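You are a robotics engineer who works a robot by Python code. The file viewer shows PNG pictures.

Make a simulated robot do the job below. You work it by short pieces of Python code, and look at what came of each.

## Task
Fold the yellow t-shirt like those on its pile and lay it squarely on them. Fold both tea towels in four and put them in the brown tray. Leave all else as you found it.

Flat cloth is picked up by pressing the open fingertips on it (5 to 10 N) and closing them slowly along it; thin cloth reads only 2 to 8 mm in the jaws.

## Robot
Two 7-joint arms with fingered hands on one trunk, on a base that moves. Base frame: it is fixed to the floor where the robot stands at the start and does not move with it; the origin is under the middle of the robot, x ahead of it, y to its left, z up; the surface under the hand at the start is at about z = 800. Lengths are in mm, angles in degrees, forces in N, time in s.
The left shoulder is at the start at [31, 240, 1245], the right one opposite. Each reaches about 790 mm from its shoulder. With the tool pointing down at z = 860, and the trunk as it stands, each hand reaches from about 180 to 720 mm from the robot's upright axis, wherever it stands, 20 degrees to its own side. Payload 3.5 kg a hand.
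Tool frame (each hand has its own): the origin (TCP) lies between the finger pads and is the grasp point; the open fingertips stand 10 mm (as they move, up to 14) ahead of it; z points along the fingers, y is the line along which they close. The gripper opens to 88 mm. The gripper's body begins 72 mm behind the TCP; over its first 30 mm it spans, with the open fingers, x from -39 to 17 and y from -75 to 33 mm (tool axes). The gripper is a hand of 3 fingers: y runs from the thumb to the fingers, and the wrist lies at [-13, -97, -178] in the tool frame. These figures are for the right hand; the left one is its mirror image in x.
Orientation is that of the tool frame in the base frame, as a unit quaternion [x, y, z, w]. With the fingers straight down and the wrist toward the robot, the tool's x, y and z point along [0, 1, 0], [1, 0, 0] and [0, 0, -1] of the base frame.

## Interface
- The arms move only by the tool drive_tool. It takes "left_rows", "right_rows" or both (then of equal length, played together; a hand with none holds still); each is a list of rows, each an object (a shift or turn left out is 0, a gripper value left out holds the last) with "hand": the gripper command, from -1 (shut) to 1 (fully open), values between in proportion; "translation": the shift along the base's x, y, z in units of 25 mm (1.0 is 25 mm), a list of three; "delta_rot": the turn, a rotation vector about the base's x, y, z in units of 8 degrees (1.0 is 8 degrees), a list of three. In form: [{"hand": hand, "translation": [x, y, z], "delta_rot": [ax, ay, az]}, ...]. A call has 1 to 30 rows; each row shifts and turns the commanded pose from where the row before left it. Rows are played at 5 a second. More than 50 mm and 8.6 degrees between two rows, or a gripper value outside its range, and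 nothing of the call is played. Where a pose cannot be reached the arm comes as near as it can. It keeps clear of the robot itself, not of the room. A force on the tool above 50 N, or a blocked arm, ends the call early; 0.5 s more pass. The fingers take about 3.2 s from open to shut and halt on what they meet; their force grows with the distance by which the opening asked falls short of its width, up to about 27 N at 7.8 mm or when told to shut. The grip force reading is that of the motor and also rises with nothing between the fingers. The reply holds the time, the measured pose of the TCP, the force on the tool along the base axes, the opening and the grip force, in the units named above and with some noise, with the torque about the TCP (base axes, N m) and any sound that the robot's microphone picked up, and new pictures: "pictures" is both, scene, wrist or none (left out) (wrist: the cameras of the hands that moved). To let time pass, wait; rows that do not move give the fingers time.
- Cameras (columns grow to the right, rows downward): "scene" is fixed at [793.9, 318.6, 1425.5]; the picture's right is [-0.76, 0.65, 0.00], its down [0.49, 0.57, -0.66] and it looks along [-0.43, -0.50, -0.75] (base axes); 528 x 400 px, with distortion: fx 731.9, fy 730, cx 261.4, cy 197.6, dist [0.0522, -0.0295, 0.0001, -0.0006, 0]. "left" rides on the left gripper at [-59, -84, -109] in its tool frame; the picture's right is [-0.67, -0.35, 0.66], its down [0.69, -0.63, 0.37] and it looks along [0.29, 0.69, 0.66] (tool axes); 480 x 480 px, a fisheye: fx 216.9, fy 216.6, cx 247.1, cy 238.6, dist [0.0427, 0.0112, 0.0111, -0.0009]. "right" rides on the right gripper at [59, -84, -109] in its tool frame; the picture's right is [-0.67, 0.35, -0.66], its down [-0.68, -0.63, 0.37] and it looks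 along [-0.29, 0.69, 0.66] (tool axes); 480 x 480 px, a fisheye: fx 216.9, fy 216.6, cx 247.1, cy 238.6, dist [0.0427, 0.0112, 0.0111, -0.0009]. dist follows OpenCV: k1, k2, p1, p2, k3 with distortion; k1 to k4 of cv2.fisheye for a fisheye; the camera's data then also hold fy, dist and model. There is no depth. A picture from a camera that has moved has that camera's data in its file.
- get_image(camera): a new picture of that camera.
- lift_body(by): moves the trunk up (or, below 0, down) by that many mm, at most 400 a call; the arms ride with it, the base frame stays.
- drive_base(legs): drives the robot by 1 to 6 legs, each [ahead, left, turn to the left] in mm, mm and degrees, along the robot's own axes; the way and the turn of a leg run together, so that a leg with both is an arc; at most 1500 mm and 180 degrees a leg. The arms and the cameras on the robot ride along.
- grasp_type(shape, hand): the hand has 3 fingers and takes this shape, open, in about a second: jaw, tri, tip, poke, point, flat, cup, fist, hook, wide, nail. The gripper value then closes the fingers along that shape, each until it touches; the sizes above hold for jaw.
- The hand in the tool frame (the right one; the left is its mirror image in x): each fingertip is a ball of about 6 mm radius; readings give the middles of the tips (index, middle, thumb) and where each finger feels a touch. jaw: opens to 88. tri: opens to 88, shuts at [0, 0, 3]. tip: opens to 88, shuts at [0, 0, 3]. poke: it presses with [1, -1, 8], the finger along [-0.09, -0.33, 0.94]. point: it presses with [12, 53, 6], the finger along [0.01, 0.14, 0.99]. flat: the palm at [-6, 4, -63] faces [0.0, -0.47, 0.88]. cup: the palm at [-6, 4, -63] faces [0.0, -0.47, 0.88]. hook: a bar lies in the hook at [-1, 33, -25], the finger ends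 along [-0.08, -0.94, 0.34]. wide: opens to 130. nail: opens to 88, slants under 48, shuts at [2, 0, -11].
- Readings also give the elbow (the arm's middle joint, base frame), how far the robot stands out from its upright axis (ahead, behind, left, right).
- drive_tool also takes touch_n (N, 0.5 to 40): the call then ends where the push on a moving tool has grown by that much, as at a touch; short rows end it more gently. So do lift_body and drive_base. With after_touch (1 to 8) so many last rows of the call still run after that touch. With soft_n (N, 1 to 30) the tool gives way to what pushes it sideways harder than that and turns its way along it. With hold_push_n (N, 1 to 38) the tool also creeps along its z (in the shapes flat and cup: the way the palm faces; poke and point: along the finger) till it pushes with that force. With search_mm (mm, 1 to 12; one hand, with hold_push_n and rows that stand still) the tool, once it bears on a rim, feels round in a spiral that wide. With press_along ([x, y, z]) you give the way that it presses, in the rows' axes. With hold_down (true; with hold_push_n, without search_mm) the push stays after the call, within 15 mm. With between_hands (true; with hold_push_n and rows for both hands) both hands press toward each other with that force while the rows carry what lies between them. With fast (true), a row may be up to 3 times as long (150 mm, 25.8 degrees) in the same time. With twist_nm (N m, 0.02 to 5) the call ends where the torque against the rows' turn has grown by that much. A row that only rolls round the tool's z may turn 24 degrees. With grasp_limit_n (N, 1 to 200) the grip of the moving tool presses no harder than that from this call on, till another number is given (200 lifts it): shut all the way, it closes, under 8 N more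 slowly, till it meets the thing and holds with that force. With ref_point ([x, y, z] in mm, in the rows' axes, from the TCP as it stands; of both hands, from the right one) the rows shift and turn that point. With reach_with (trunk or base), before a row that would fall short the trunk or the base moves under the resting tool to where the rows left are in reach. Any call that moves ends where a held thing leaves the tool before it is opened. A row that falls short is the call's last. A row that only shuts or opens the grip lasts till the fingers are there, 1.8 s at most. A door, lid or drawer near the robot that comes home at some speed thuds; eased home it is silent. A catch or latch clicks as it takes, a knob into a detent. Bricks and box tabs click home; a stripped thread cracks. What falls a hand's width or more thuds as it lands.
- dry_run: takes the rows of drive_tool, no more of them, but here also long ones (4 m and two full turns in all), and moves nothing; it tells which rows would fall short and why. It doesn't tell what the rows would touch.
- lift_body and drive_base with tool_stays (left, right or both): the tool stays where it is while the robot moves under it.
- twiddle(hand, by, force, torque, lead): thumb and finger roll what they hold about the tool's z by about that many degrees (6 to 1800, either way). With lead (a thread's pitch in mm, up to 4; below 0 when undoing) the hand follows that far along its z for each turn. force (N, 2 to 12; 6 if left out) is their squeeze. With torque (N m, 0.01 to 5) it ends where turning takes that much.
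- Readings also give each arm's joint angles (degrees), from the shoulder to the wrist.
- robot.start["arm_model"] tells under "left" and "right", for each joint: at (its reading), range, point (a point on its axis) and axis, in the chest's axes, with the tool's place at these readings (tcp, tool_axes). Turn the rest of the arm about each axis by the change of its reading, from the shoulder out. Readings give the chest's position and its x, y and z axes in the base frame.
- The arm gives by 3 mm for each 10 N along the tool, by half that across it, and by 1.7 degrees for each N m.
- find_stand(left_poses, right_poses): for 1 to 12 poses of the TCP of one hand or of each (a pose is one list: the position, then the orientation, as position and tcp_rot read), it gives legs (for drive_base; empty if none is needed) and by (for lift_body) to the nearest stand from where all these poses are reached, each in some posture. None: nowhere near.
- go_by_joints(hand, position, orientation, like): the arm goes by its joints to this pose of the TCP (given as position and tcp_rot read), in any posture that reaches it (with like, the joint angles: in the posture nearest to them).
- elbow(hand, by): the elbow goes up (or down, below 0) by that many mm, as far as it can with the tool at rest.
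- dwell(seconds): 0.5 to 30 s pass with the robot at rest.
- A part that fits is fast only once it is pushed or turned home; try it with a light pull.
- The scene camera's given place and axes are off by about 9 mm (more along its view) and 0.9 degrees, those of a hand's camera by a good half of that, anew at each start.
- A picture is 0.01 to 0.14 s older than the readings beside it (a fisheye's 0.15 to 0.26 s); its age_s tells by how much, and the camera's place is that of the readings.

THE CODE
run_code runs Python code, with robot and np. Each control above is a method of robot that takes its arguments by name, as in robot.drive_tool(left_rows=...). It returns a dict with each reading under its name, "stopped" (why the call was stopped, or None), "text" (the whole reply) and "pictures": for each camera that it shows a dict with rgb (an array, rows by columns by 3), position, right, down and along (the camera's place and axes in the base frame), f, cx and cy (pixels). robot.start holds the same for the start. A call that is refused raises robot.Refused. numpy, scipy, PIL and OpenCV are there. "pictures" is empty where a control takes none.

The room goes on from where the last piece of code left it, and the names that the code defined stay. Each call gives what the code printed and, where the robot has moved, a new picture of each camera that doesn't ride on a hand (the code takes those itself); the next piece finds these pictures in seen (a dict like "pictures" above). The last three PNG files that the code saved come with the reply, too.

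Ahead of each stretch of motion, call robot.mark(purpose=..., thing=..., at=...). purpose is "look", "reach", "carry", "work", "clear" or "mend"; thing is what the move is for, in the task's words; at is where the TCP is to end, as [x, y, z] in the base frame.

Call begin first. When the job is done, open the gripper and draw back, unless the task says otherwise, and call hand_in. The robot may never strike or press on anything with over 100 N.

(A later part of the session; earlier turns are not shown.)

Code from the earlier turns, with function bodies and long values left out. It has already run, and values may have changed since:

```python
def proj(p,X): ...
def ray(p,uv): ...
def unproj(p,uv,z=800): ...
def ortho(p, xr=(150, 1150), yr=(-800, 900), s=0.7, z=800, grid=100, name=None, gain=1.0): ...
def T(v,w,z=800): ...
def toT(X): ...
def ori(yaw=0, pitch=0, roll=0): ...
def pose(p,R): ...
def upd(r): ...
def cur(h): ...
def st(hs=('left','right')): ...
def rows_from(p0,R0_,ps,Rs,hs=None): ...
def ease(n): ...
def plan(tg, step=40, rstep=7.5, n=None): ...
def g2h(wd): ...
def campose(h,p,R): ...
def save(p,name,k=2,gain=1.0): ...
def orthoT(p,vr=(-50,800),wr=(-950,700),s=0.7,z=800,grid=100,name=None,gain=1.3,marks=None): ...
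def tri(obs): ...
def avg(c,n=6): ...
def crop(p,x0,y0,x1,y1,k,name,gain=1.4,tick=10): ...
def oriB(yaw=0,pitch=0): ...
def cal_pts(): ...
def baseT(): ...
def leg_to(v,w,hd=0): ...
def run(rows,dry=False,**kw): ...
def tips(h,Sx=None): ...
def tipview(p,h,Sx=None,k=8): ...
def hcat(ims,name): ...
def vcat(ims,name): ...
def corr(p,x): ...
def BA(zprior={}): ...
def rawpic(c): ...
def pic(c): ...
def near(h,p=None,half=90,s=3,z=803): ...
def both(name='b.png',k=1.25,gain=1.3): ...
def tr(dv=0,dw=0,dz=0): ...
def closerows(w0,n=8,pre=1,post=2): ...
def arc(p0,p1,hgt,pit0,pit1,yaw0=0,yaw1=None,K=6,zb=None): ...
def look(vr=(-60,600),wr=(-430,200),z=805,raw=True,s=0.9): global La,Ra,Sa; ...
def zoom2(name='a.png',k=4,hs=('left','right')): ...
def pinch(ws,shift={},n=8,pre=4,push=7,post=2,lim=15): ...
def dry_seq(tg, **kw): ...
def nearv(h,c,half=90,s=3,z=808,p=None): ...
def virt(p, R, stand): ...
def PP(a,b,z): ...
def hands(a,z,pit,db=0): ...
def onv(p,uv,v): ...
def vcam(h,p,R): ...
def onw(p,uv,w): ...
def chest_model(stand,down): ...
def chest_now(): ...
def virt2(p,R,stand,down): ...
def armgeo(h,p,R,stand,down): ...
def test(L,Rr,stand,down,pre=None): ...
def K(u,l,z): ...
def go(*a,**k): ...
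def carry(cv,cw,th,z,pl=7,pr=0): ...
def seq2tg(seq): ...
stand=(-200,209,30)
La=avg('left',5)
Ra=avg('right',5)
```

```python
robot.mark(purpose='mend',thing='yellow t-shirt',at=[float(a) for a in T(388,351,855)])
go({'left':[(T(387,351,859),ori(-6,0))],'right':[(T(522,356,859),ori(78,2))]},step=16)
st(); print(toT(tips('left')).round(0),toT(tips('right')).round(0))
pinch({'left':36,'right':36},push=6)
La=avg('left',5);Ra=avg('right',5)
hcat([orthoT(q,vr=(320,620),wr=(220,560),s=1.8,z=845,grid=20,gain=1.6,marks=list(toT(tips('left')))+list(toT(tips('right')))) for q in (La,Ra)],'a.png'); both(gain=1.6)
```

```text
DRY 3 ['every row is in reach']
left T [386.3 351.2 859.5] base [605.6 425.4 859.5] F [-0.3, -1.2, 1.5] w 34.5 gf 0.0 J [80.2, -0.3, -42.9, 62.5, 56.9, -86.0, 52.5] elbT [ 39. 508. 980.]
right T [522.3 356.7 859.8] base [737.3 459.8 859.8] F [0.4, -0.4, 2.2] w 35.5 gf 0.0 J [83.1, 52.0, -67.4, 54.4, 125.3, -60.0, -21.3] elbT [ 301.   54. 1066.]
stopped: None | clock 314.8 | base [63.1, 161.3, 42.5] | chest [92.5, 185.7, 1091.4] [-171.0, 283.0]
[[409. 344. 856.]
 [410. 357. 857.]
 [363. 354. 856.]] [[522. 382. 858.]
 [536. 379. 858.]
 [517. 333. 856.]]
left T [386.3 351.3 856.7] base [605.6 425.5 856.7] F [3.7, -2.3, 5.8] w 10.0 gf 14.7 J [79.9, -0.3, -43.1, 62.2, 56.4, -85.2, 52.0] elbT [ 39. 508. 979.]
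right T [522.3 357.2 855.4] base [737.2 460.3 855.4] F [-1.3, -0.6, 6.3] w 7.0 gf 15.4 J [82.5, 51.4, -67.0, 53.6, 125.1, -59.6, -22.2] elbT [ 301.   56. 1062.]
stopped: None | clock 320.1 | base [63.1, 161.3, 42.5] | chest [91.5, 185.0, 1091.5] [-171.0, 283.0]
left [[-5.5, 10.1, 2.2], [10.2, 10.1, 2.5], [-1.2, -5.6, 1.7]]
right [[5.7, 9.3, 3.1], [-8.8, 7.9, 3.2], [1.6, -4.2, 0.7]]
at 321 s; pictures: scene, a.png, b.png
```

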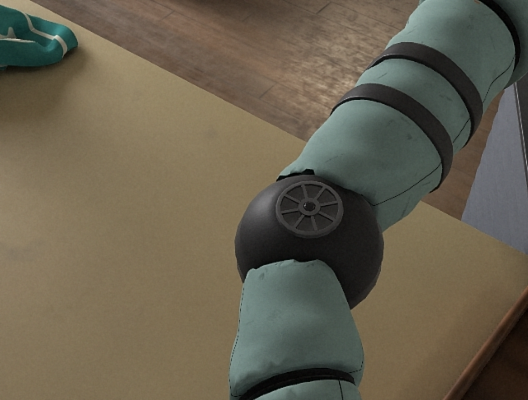

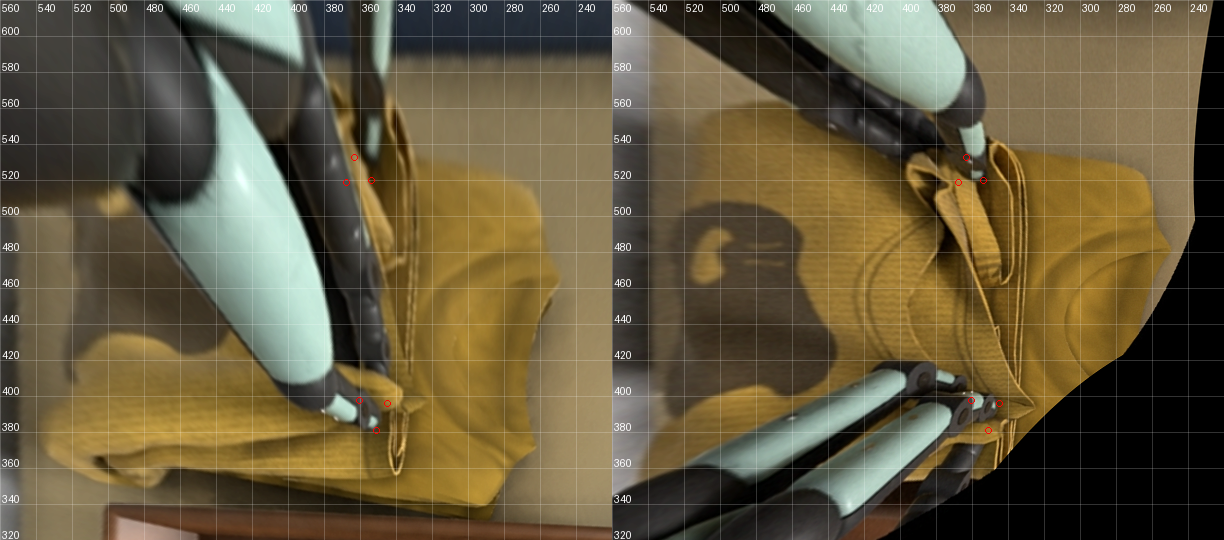

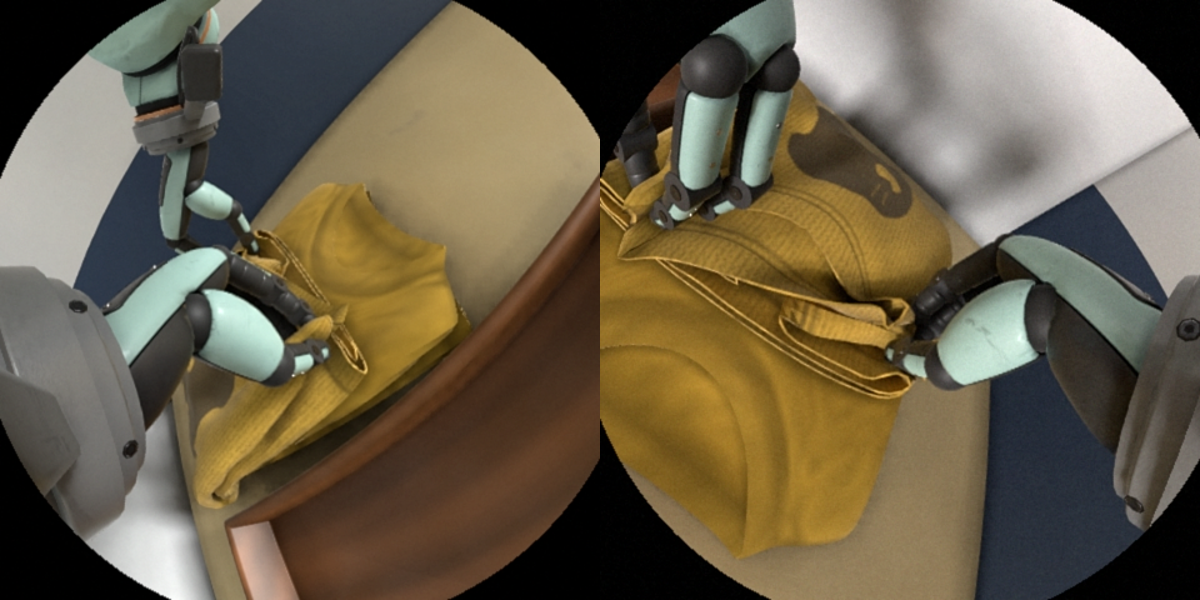

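```python
robot.mark(purpose='mend',thing='yellow t-shirt',at=[float(a) for a in T(373,312,864)])
go({'left':[(T(384,346,863),None),(T(373,314,864),ori(-9,0))],'right':[(T(520,350,862),None),(T(512,308,863),ori(75,2))]},step=8)
st()
def lk(vr=(320,620),wr=(220,560),z=845,s=1.8,gain=1.6):
    global La,Ra
    La=avg('left',5);Ra=avg('right',5)
    hcat([orthoT(q,vr=vr,wr=wr,s=s,z=z,grid=20,gain=gain,marks=list(toT(tips('left')))+list(toT(tips('right')))) for q in (La,Ra)],'a.png'); both(gain=gain)
lk()
```

```text
DRY 7 ['every row is in reach']
left T [373.2 314.7 861. ] base [600.6 387.  861. ] F [0.5, -3.4, 0.0] w 9.9 gf 14.7 J [82.2, -1.3, -47.4, 64.2, 60.3, -86.7, 56.1] elbT [ 44. 500. 986.]
right T [511.7 307.6 860.3] base [737.4 409.5 860.3] F [-1.8, 1.5, 0.0] w 6.6 gf 15.0 J [79.2, 62.6, -67.4, 68.1, 122.9, -56.3, -16.1] elbT [ 297.   -3. 1073.]
stopped: None | clock 322.6 | base [63.1, 161.3, 42.5] | chest [92.9, 185.7, 1090.9] [-171.0, 283.0]
at 323 s; pictures: scene, a.png, b.png
```

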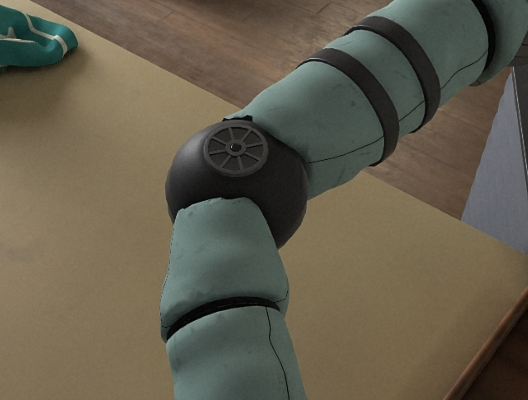

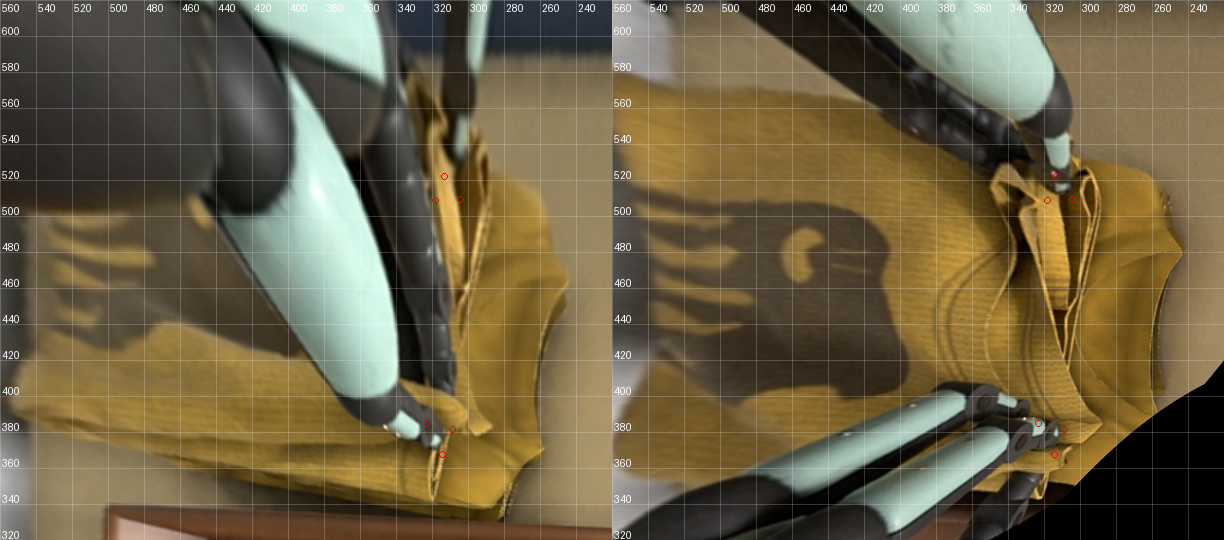

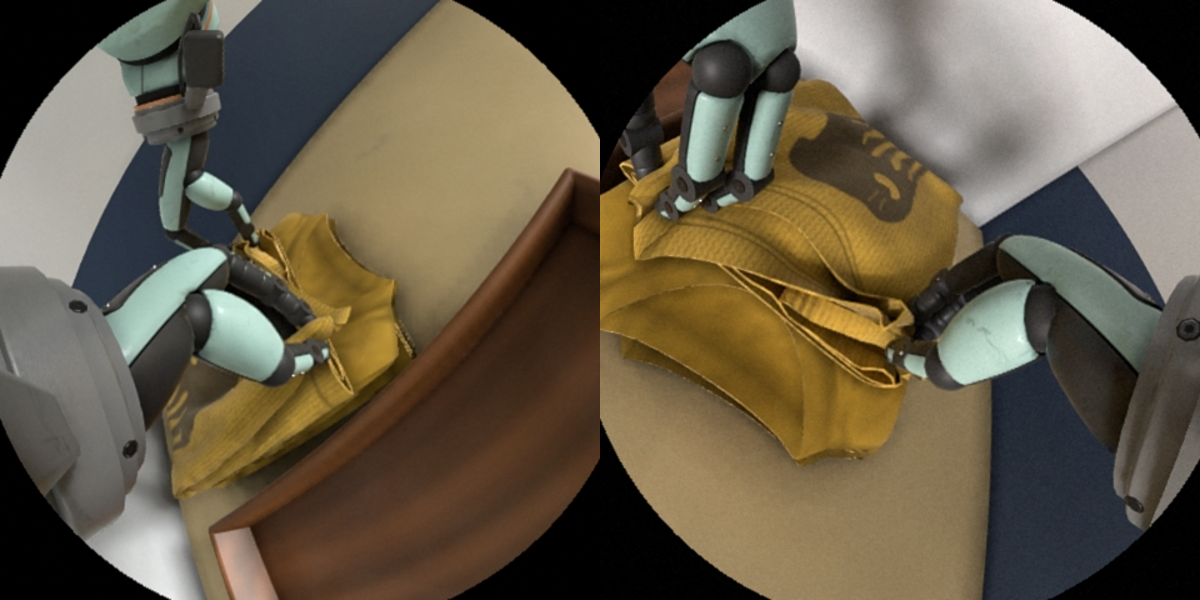

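```python
crop(La,110,280,310,420,5,'a.png',gain=2.2,tick=10)
crop(Ra,110,50,310,220,5,'b.png',gain=2.2,tick=10)
print(toT(La['position']),toT(Ra['position']))
```

```text
[278.27358411 268.71046491 974.99970913] [436.8963708  242.49404824 961.36908575]
at 323 s; pictures: a.png, b.png
```

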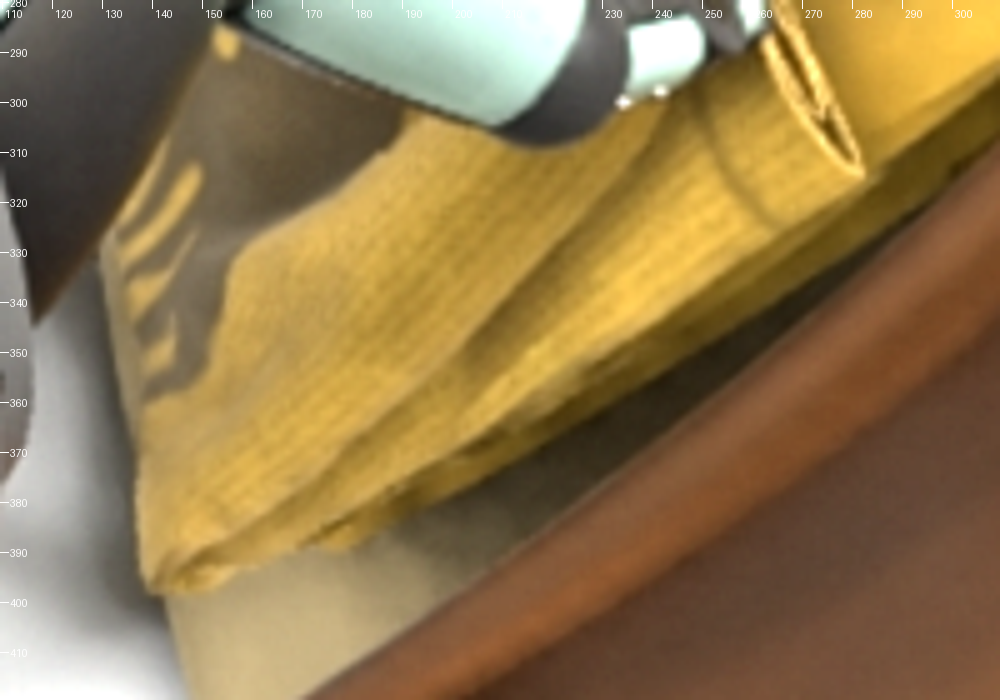

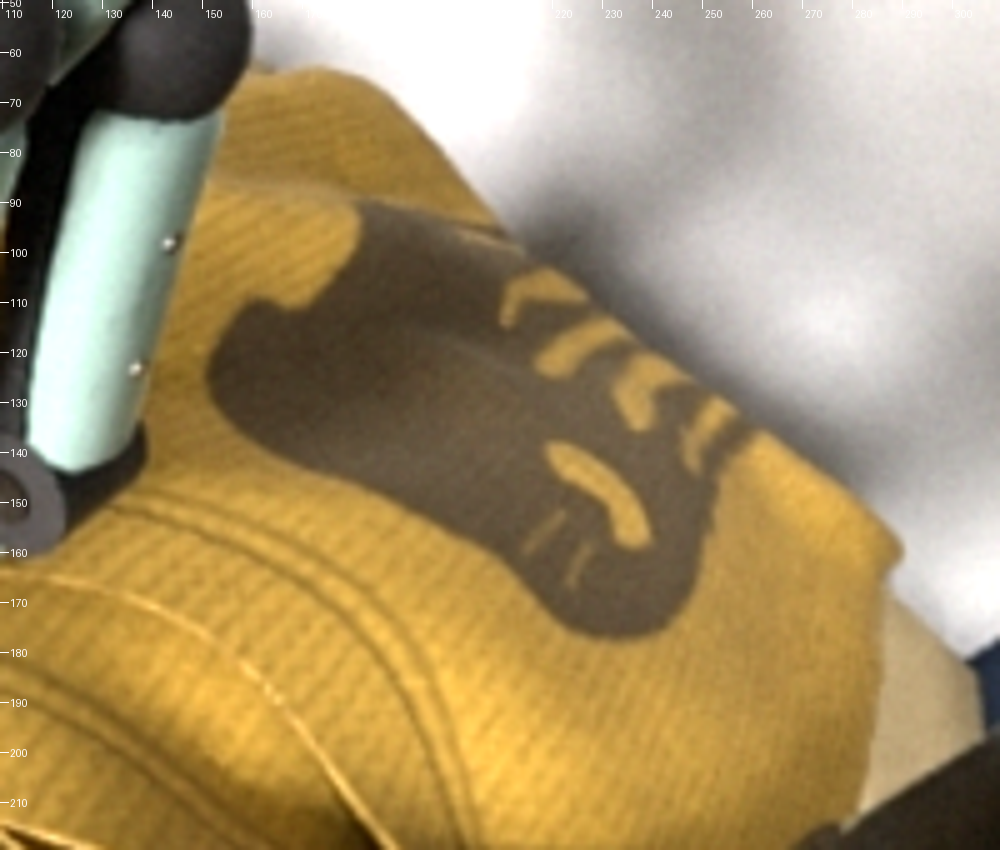

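```python
for nm,a,b in [('crease near',(138,394),(178,64)),('stripe3 tip',(149,313),(218,123)),('stripe2 tip',(148,326),(211,114)),('print corner',(157,330),(180,92)),('spot',(155,290),(220,139))]:
    X,e=tri([(La,a),(Ra,b)]);print(nm,X.round(0),e)
for z in (810,825): print(toT(unproj(La,[(177,389),(281,315)],z)).round(0))
for z in (860,875): print(toT(unproj(Ra,[(290,159),(256,132)],z)).round(0))
```

```text
crease near [374. 498. 868.] [2.1, 2.1]
stripe3 tip [450. 447. 863.] [0.1, 0.1]
stripe2 tip [439. 457. 861.] [0.4, 0.4]
print corner [406. 423. 874.] [0.9, 0.9]
spot [459. 417. 867.] [0.7, 0.7]
[[383. 512. 810.]
 [360. 334. 810.]]
[[374. 490. 825.]
 [352. 328. 825.]]
[[562. 520. 860.]
 [497. 504. 860.]]
[[544. 479. 875.]
 [488. 466. 875.]]
at 323 s; pictures: none, as the robot has not moved
```

```python
robot.mark(purpose='mend',thing='yellow t-shirt',at=[float(a) for a in T(370,289,858)])
go({'left':[(T(371,296,862),None),(T(370,289,858),None)],'right':[(T(509,288,861),None),(T(508,281,857),None)]},step=8)
st()
rs=[{'hand':g2h(10+28*(i+1)/6)} for i in range(6)]+[{}]
run({'left':rs,'right':rs}); st()
robot.mark(purpose='clear',thing='yellow t-shirt',at=[float(a) for a in T(372,282,895)])
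go({'left':[(T(370,289,878),None),(T(373,280,897),None)],'right':[(T(508,281,877),None),(T(508,270,897),None)]},step=14)
st(); lk(vr=(300,600),wr=(200,540))
```

```text
DRY 4 ['every row is in reach']
left T [369.6 288.8 858.4] base [602.6 360.9 858.4] F [0.8, 1.7, 1.6] w 9.9 gf 15.1 J [86.9, -1.2, -55.7, 63.0, 64.1, -82.6, 61.4] elbT [  52.  495. 1006.]
right T [508.  281.1 857.5] base [739.5 382.9 857.5] F [-0.4, 3.5, 0.9] w 6.6 gf 15.0 J [76.5, 66.8, -66.4, 72.0, 123.8, -55.4, -17.6] elbT [ 292.  -27. 1074.]
stopped: None | clock 323.7 | base [63.1, 161.3, 42.5] | chest [92.6, 185.5, 1090.8] [-171.0, 283.0]
left T [369.5 288.6 858.4] base [602.5 360.7 858.4] F [-0.7, 0.6, 2.1] w 37.2 gf 0.0 J [86.9, -1.1, -55.6, 63.0, 64.1, -82.6, 61.4] elbT [  52.  495. 1006.]
right T [507.9 280.5 857.3] base [739.5 382.3 857.3] F [-0.4, 1.6, 0.6] w 39.3 gf 0.1 J [76.5, 66.7, -66.4, 71.9, 123.9, -55.5, -17.6] elbT [ 292.  -27. 1074.]
stopped: None | clock 327.6 | base [63.1, 161.3, 42.5] | chest [92.5, 185.0, 1090.7] [-171.0, 283.0]
DRY 4 ['every row is in reach']
left T [373.5 280.1 896.5] base [608.3 353.2 896.5] F [-1.3, -0.3, -1.9] w 37.9 gf 0.0 J [92.2, -1.4, -54.8, 61.8, 69.0, -85.4, 62.8] elbT [  60.  490. 1033.]
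right T [508.6 271.1 896.9] base [742.2 373.2 896.9] F [-1.5, 1.2, -1.6] w 38.2 gf 0.1 J [79.2, 70.0, -65.2, 73.9, 126.1, -60.1, -14.9] elbT [ 290.  -37. 1093.]
stopped: None | clock 328.9 | base [63.1, 161.3, 42.5] | chest [92.8, 185.0, 1091.4] [-171.0, 283.0]
at 329 s; pictures: scene, a.png, b.png
```

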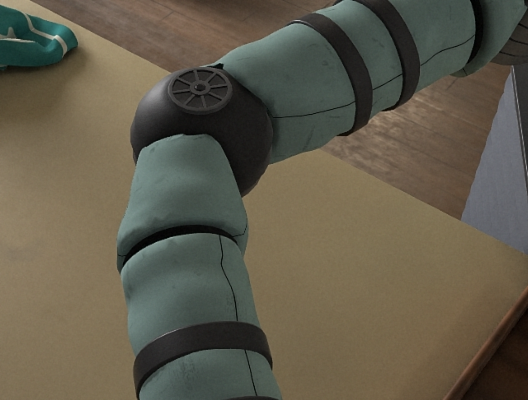

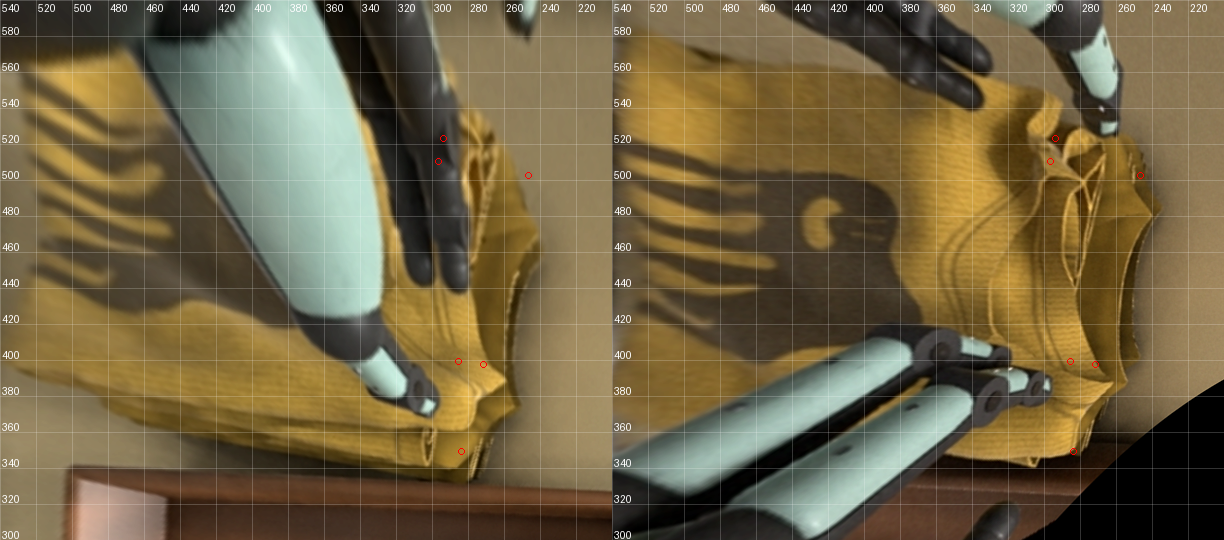

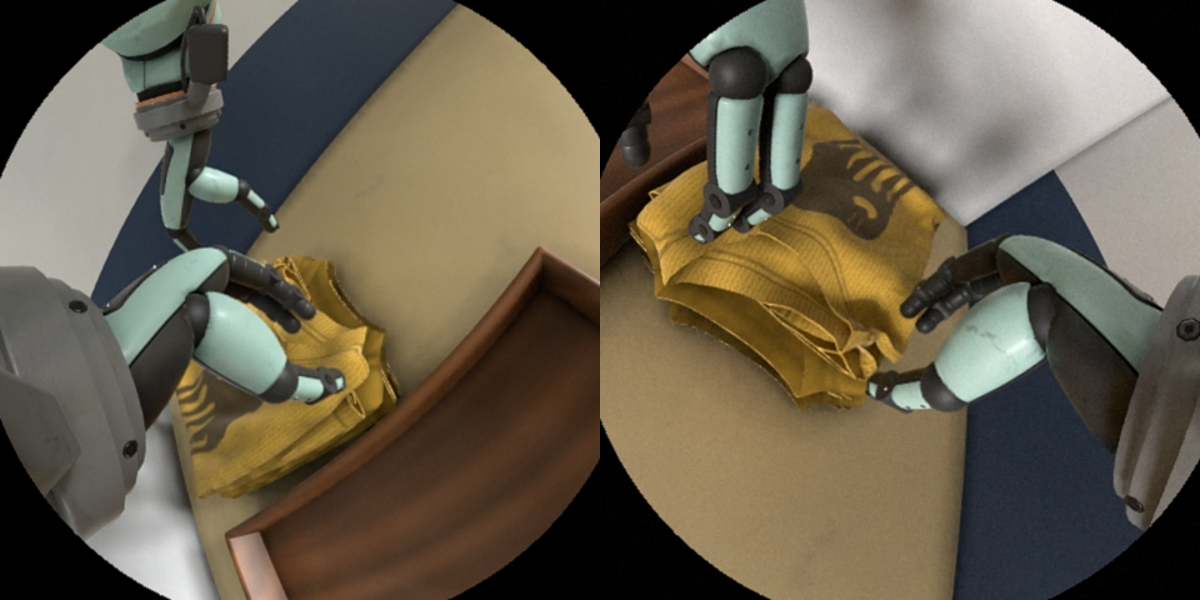

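```python
crop(La,130,190,340,410,5,'a.png',gain=2.0,tick=10)
crop(Ra,0,70,300,350,4,'b.png',gain=2.2,tick=10)
print(toT(La['position']),toT(Ra['position']))
```

```text
[ 278.67371883  233.9261342  1010.70044098] [433.97168609 206.07816362 997.86758095]
at 329 s; pictures: a.png, b.png
```

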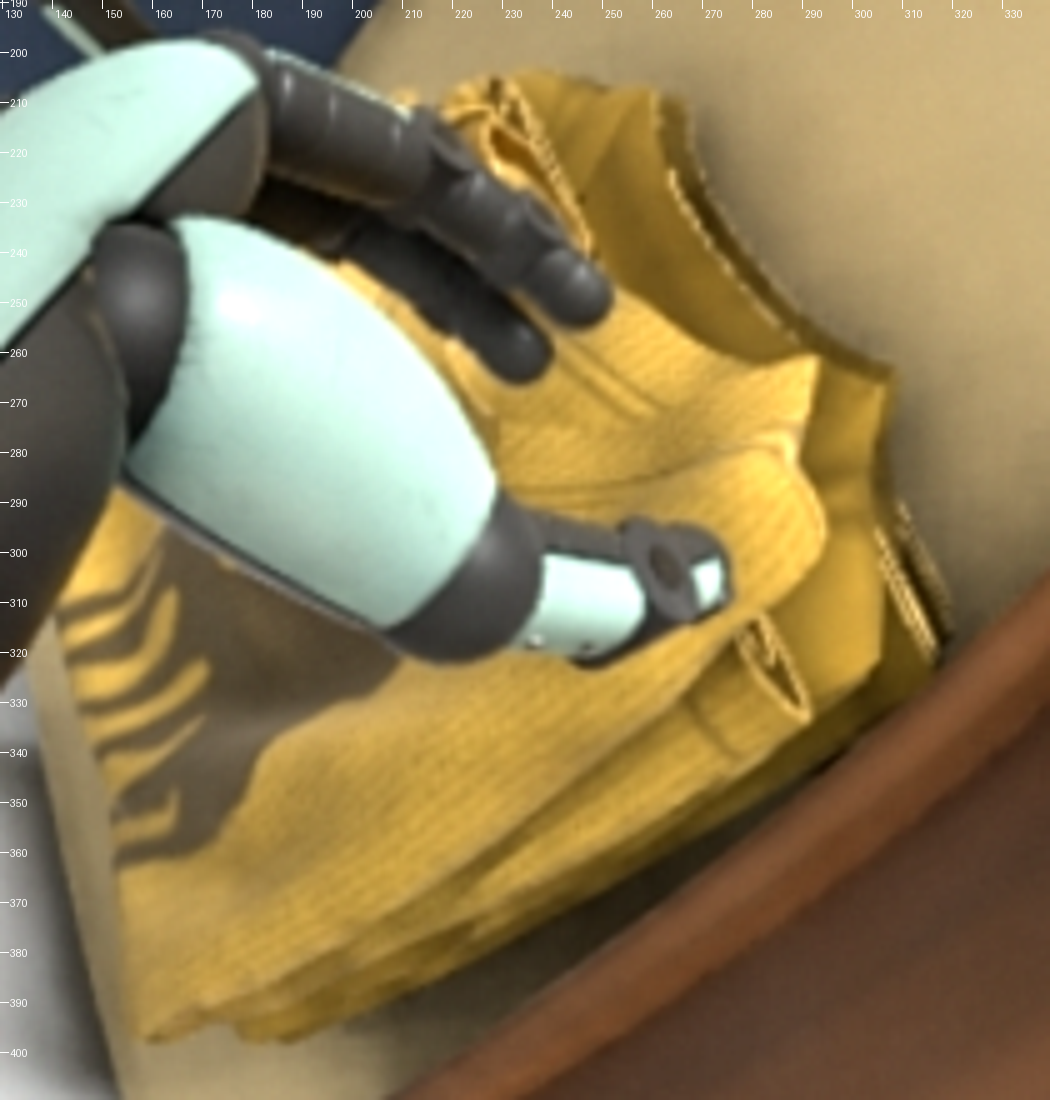

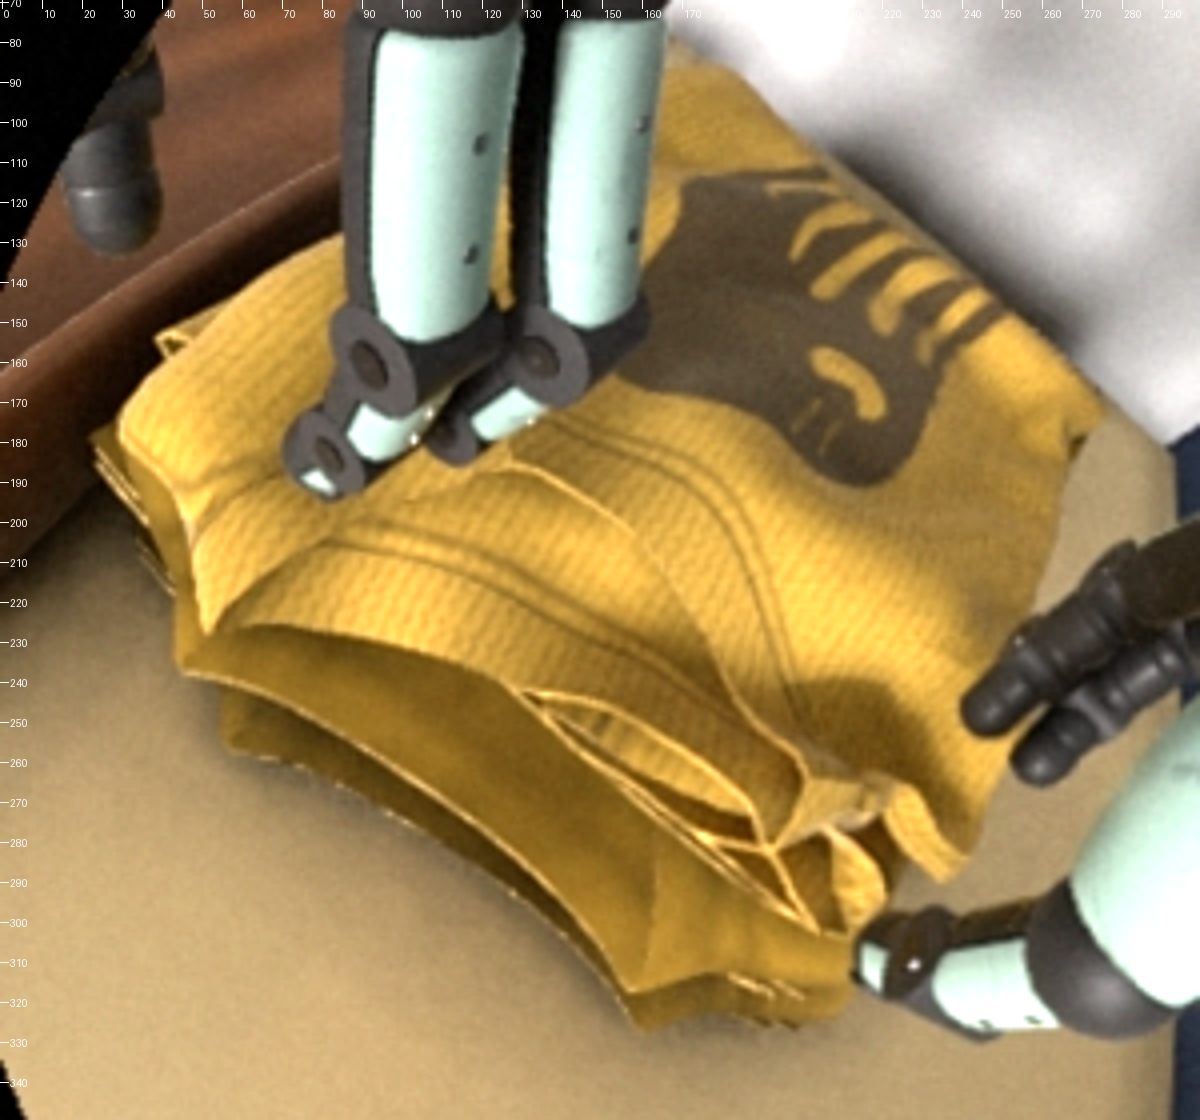

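```python
for nm,a,b in [('near neck',(292,261),(51,228)),('near sh',(294,297),(29,176)),('hem near',(291,333),(38,153)),('crease near',(156,396),(178,85)),('pile near neck',(306,267),(45,237)),('pile far neck',(260,208),(157,317)),('pile2 near neck',(308,264),(56,257)),('pile2 far neck',(266,210),(160,326)),('stripe3',(171,322),(204,143)),('stripe4',(164,308),(220,152)),('stripe4 end',(145,327),(240,137)),('far neck',(228,214),(191,281))]:
    X,e=tri([(La,a),(Ra,b)]);print(nm,X.round(0),e)
for z in (805,820): print(toT(unproj(La,[(186,398),(318,319)],z)).round(0))
for z in (850,860): print(toT(unproj(Ra,[(275,171),(238,289)],z)).round(0))
for z in (805,815): print(toT(unproj(Ra,[(205,324),(56,257)],z)).round(0))
```

```text
near neck [388. 260. 847.] [0.8, 0.8]
near sh [357. 277. 858.] [0.7, 0.7]
hem near [341. 303. 847.] [1.0, 1.0]
crease near [380. 485. 872.] [1.2, 1.2]
pile near neck [383. 257. 830.] [1.2, 1.2]
pile far neck [484. 243. 833.] [0.6, 0.6]
pile2 near neck [394. 255. 811.] [0.2, 0.2]
pile2 far neck [495. 240. 813.] [0.7, 0.7]
stripe3 [451. 422. 863.] [0.3, 0.3]
stripe4 [471. 418. 870.] [0.4, 0.4]
stripe4 end [487. 482. 869.] [1.1, 1.1]
far neck [491. 271. 861.] [0.1, 0.1]
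[[387. 522. 805.]
 [347. 287. 805.]]
[[379. 501. 820.]
 [342. 284. 820.]]
[[576. 517. 850.]
 [542. 290. 850.]]
[[566. 496. 860.]
 [535. 284. 860.]]
[[542. 260. 805.]
 [393. 257. 805.]]
[[537. 258. 815.]
 [395. 254. 815.]]
at 329 s; pictures: none, as the robot has not moved
```

```python
Lrest=[(T(340,330,940),ori(-5,0)),(T(280,400,990),ori(5,0)),(T(240,420,1000),ori(10,0)),(T(240,420,1000),ori(10,0)),(T(240,420,1000),ori(10,0)),(T(240,420,1000),ori(10,0))]
for yw in (-21,):
    dry_seq({'left':Lrest,'right':[(T(519,335,868),ori(78,-10)),(T(508,240,866),ori(78,-10)),(T(450,205,870),ori(30,0,6)),(T(396,232,850),ori(yw,0,12)),(T(398,240,815),ori(yw,0,12)),(T(470,289,815),ori(yw+14,0,12))]})
for p,R in [(T(398,240,815),ori(-21,0,12)),(T(470,289,815),ori(-7,0,12)),(T(519,335,868),ori(78,-10))]:
    print(armgeo('right',p,R,stand,150))
```

```text
['every row is in reach']
(array([ -10.,   41., 1082.]), array([290., 228., 986.]), 366, 231)
(array([ -10.,   41., 1082.]), array([368., 251., 986.]), 443, 195)
(array([ -10.,   41., 1082.]), array([ 518.,  269., 1060.]), 576, 64)
at 329 s; pictures: scene
```

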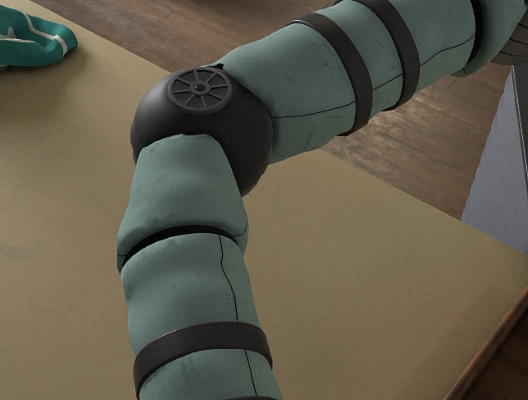

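```python
robot.mark(purpose='mend',thing='yellow t-shirt',at=[float(a) for a in T(508,238,864)])
go({'left':[(T(385,330,950),ori(-8,5)),(T(400,390,1000),ori(-6,12))],'right':[(T(515,318,892),ori(78,-6)),(T(519,335,866),ori(78,-10))]},step=22)
go({'left':[(T(406,412,1020),ori(-5,14)),(T(410,425,1030),ori(-5,15))],'right':[(T(514,290,863),None),(T(507,236,861),None)]},step=12)
st()
robot.mark(purpose='mend',thing='pile',at=[float(a) for a in T(398,228,835)])
go({'right':[(T(470,200,868),ori(45,-4,4)),(T(415,205,855),ori(0,0,10)),(T(398,226,838),ori(-21,0,12))]},grip={'right':48},step=30)
st(); lk(vr=(300,620),wr=(180,560))
```

```text
DRY 7 ['every row is in reach']
DRY 9 ['every row is in reach']
left T [ 410.   425.8 1029.7] base [ 612.9  503.4 1029.7] F [-0.8, -4.5, -2.3] w 37.9 gf 0.1 J [93.6, 17.8, -43.8, 72.8, 68.6, -81.7, 54.3] elbT [  40.  586. 1069.]
right T [506.5 236.5 861.9] base [747.5 339.  861.9] F [-2.3, 3.2, 3.1] w 37.6 gf 0.1 J [80.9, 68.2, -70.3, 69.5, 127.0, -70.0, -14.8] elbT [ 293.  -26. 1092.]
stopped: None | clock 332.8 | base [63.1, 161.3, 42.5] | chest [92.4, 186.2, 1090.6] [-171.0, 283.0]
DRY 14 ['every row is in reach']
left T [ 410.2  425.4 1029.6] base [ 613.2  503.  1029.6] F [-1.7, -4.5, -3.9] w 37.9 gf 0.1 J [93.5, 17.8, -43.9, 72.6, 68.4, -81.6, 54.2] elbT [  39.  585. 1069.]
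right T [398.2 225.3 837.4] base [644.1 305.  837.4] F [-1.2, -0.2, 0.6] w 48.9 gf 0.0 J [80.8, 75.2, -81.8, 121.1, 75.3, -99.4, 159.4] elbT [ 282.  -58. 1104.]
stopped: None | clock 336.0 | base [63.1, 161.3, 42.5] | chest [92.3, 185.6, 1091.6] [-171.0, 283.0]
at 336 s; pictures: scene, a.png, b.png
```

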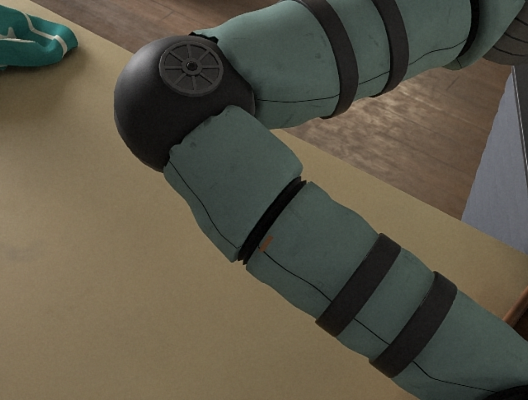

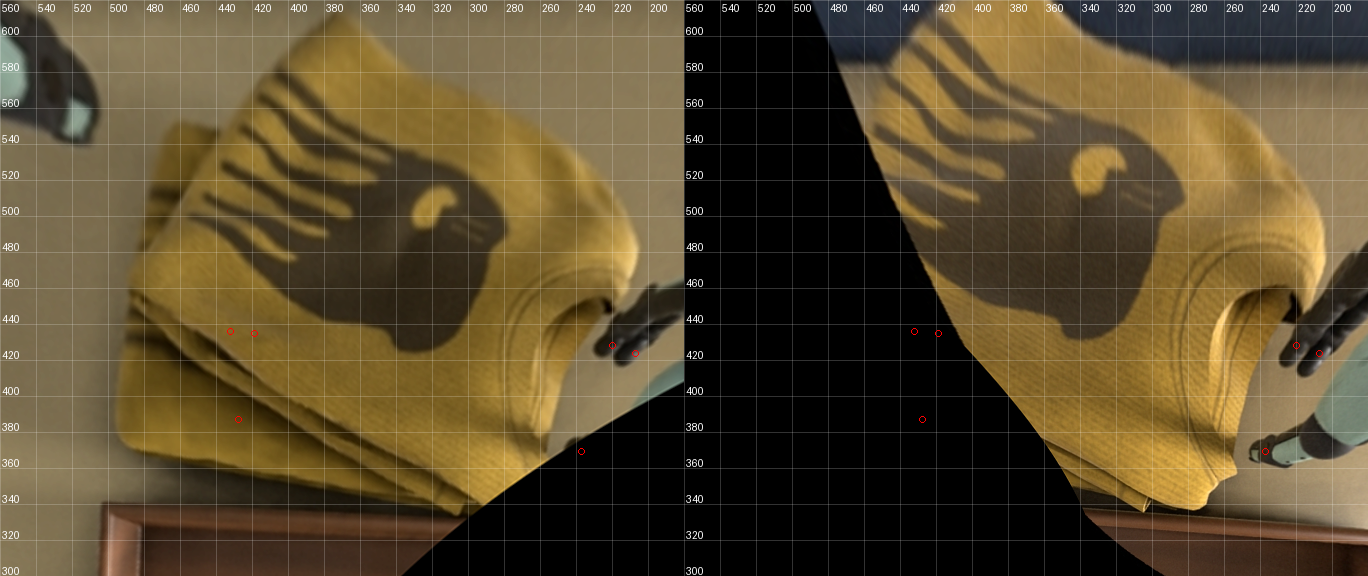

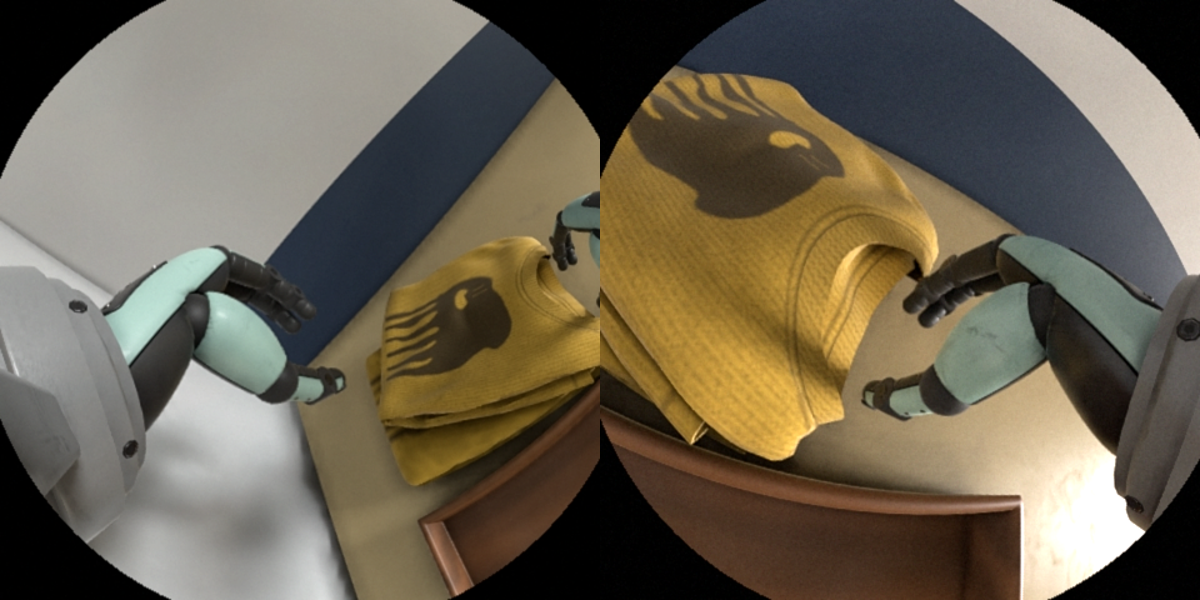

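```python
print(toT(La['position']),toT(Ra['position']))
crop(La,280,170,480,400,5,'a.png',gain=2.2,tick=10)
hcat([orthoT(La,vr=(320,620),wr=(190,540),s=1.9,z=z,grid=20,gain=1.9) for z in (838,865)],'b.png')
```

```text
[ 290.62810654  375.17845903 1115.42606927] [337.96968493 284.62478873 950.20469795]
at 336 s; pictures: a.png, b.png
```

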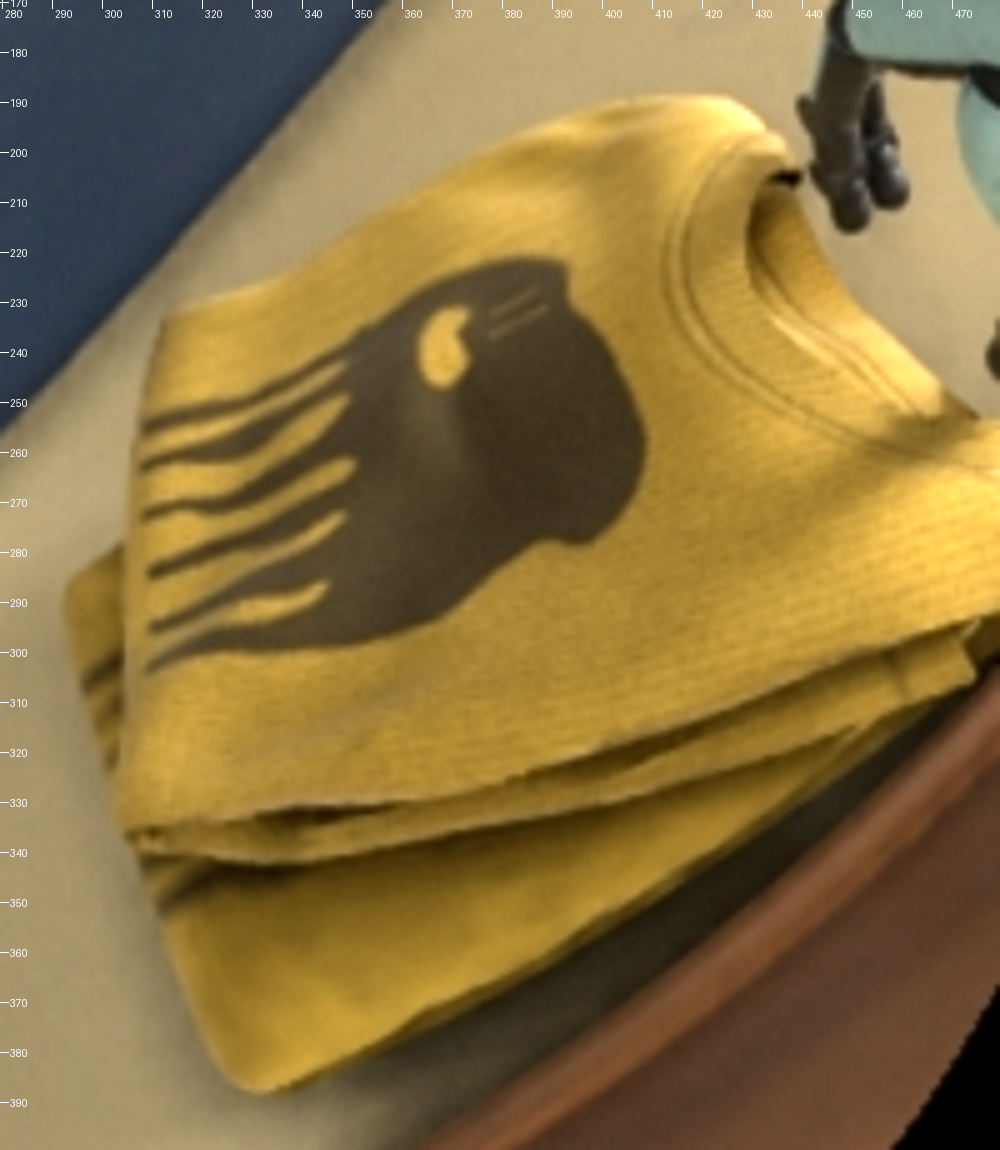

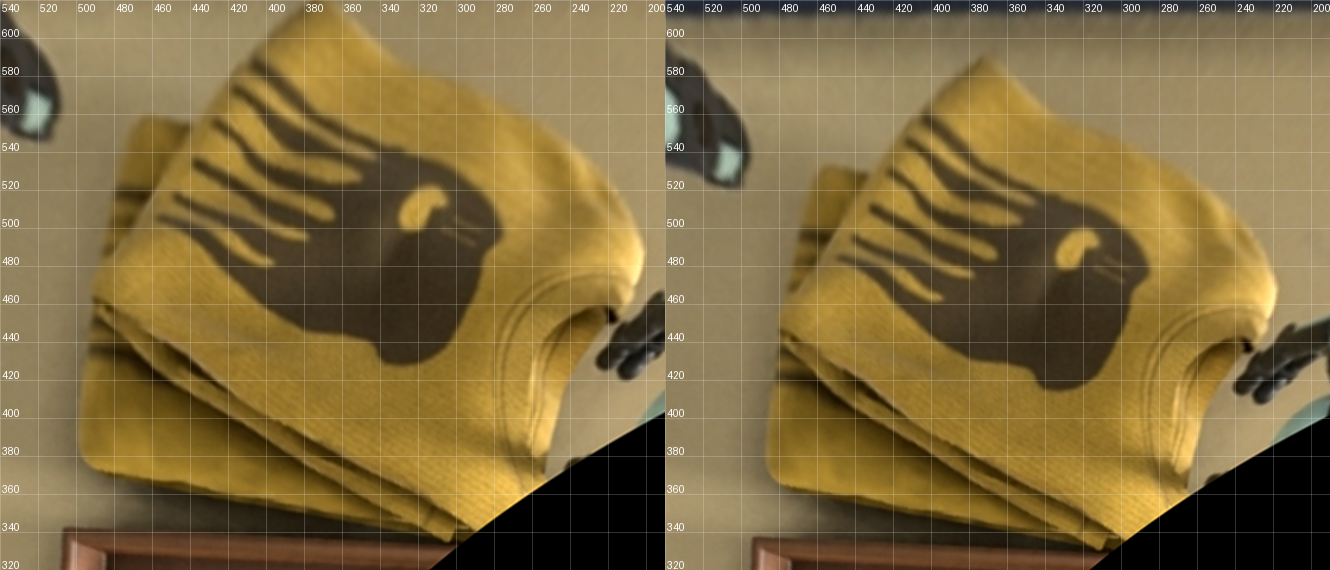

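```python
robot.mark(purpose='mend',thing='yellow t-shirt',at=[float(a) for a in T(437,442,856)])
go({'left':[(T(432,440,915),ori(-14,13)),(T(437,442,859),ori(-15,12))]},grip={'left':36},step=30)
st(['left']); print(toT(tips('left')).round(0))
pinch({'left':36},shift={'left':-9},push=6)
lk(vr=(300,620),wr=(180,560))
```

```text
DRY 6 ['every row is in reach']
left T [436.7 441.8 859.2] base [635.6 524.7 859.2] F [-0.7, -2.3, 0.6] w 36.4 gf 0.0 J [81.7, 10.7, -47.0, 53.6, 65.5, -56.0, 21.7] elbT [ 31. 561. 997.]
stopped: None | clock 337.7 | base [63.1, 161.3, 42.5] | chest [92.1, 185.4, 1091.6] [-171.0, 283.0]
[[459. 431. 861.]
 [463. 444. 862.]
 [414. 448. 851.]]
left T [431.2 442.1 855.1] base [630.1 523.8 855.1] F [6.1, -3.4, 8.7] w 10.3 gf 15.1 J [80.1, 11.7, -47.2, 56.2, 64.4, -55.8, 22.9] elbT [ 26. 567. 990.]
stopped: None | clock 341.0 | base [63.1, 161.3, 42.5] | chest [91.8, 184.7, 1091.7] [-171.0, 283.0]
left [[-4.7, 11.1, 3.0], [9.1, 10.9, 1.6], [-1.5, -3.8, -0.4]]
at 342 s; pictures: scene, a.png, b.png
```

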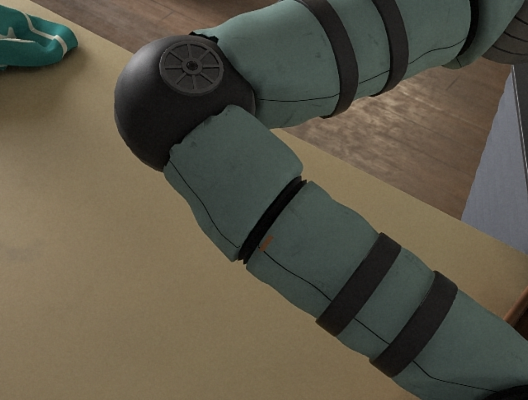

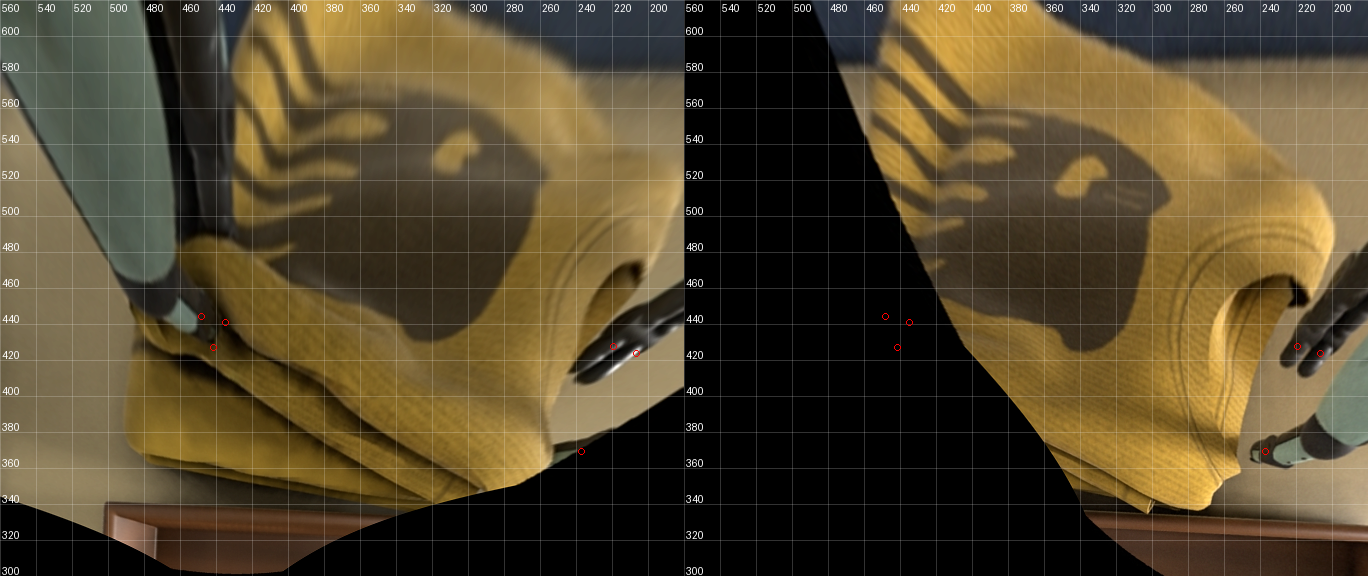

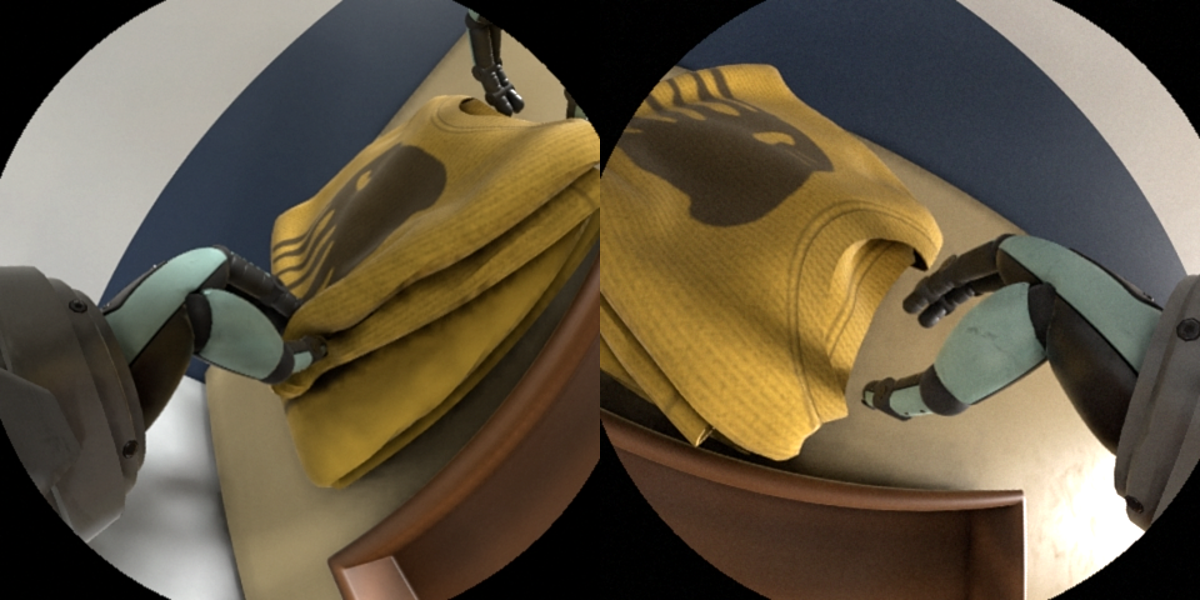

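```python
robot.mark(purpose='mend',thing='yellow t-shirt',at=[float(a) for a in T(385,458,862)])
go({'left':[(T(428,443,864),ori(-14,11)),(T(402,450,865),ori(0,8)),(T(385,458,863),ori(10,6))]},step=9,rstep=4)
st(['left'])
lk(vr=(300,620),wr=(180,560))
```

```text
DRY 8 ['every row is in reach']
left T [383.4 458.6 859.7] base [579.9 529.7 859.7] F [2.7, -2.8, -0.5] w 5.2 gf 14.5 J [77.0, 14.1, -47.8, 73.1, 53.8, -85.4, 67.9] elbT [ 15. 580. 977.]
stopped: None | clock 343.5 | base [63.1, 161.3, 42.5] | chest [92.3, 185.2, 1091.6] [-172.0, 282.0]
at 344 s; pictures: scene, a.png, b.png
```

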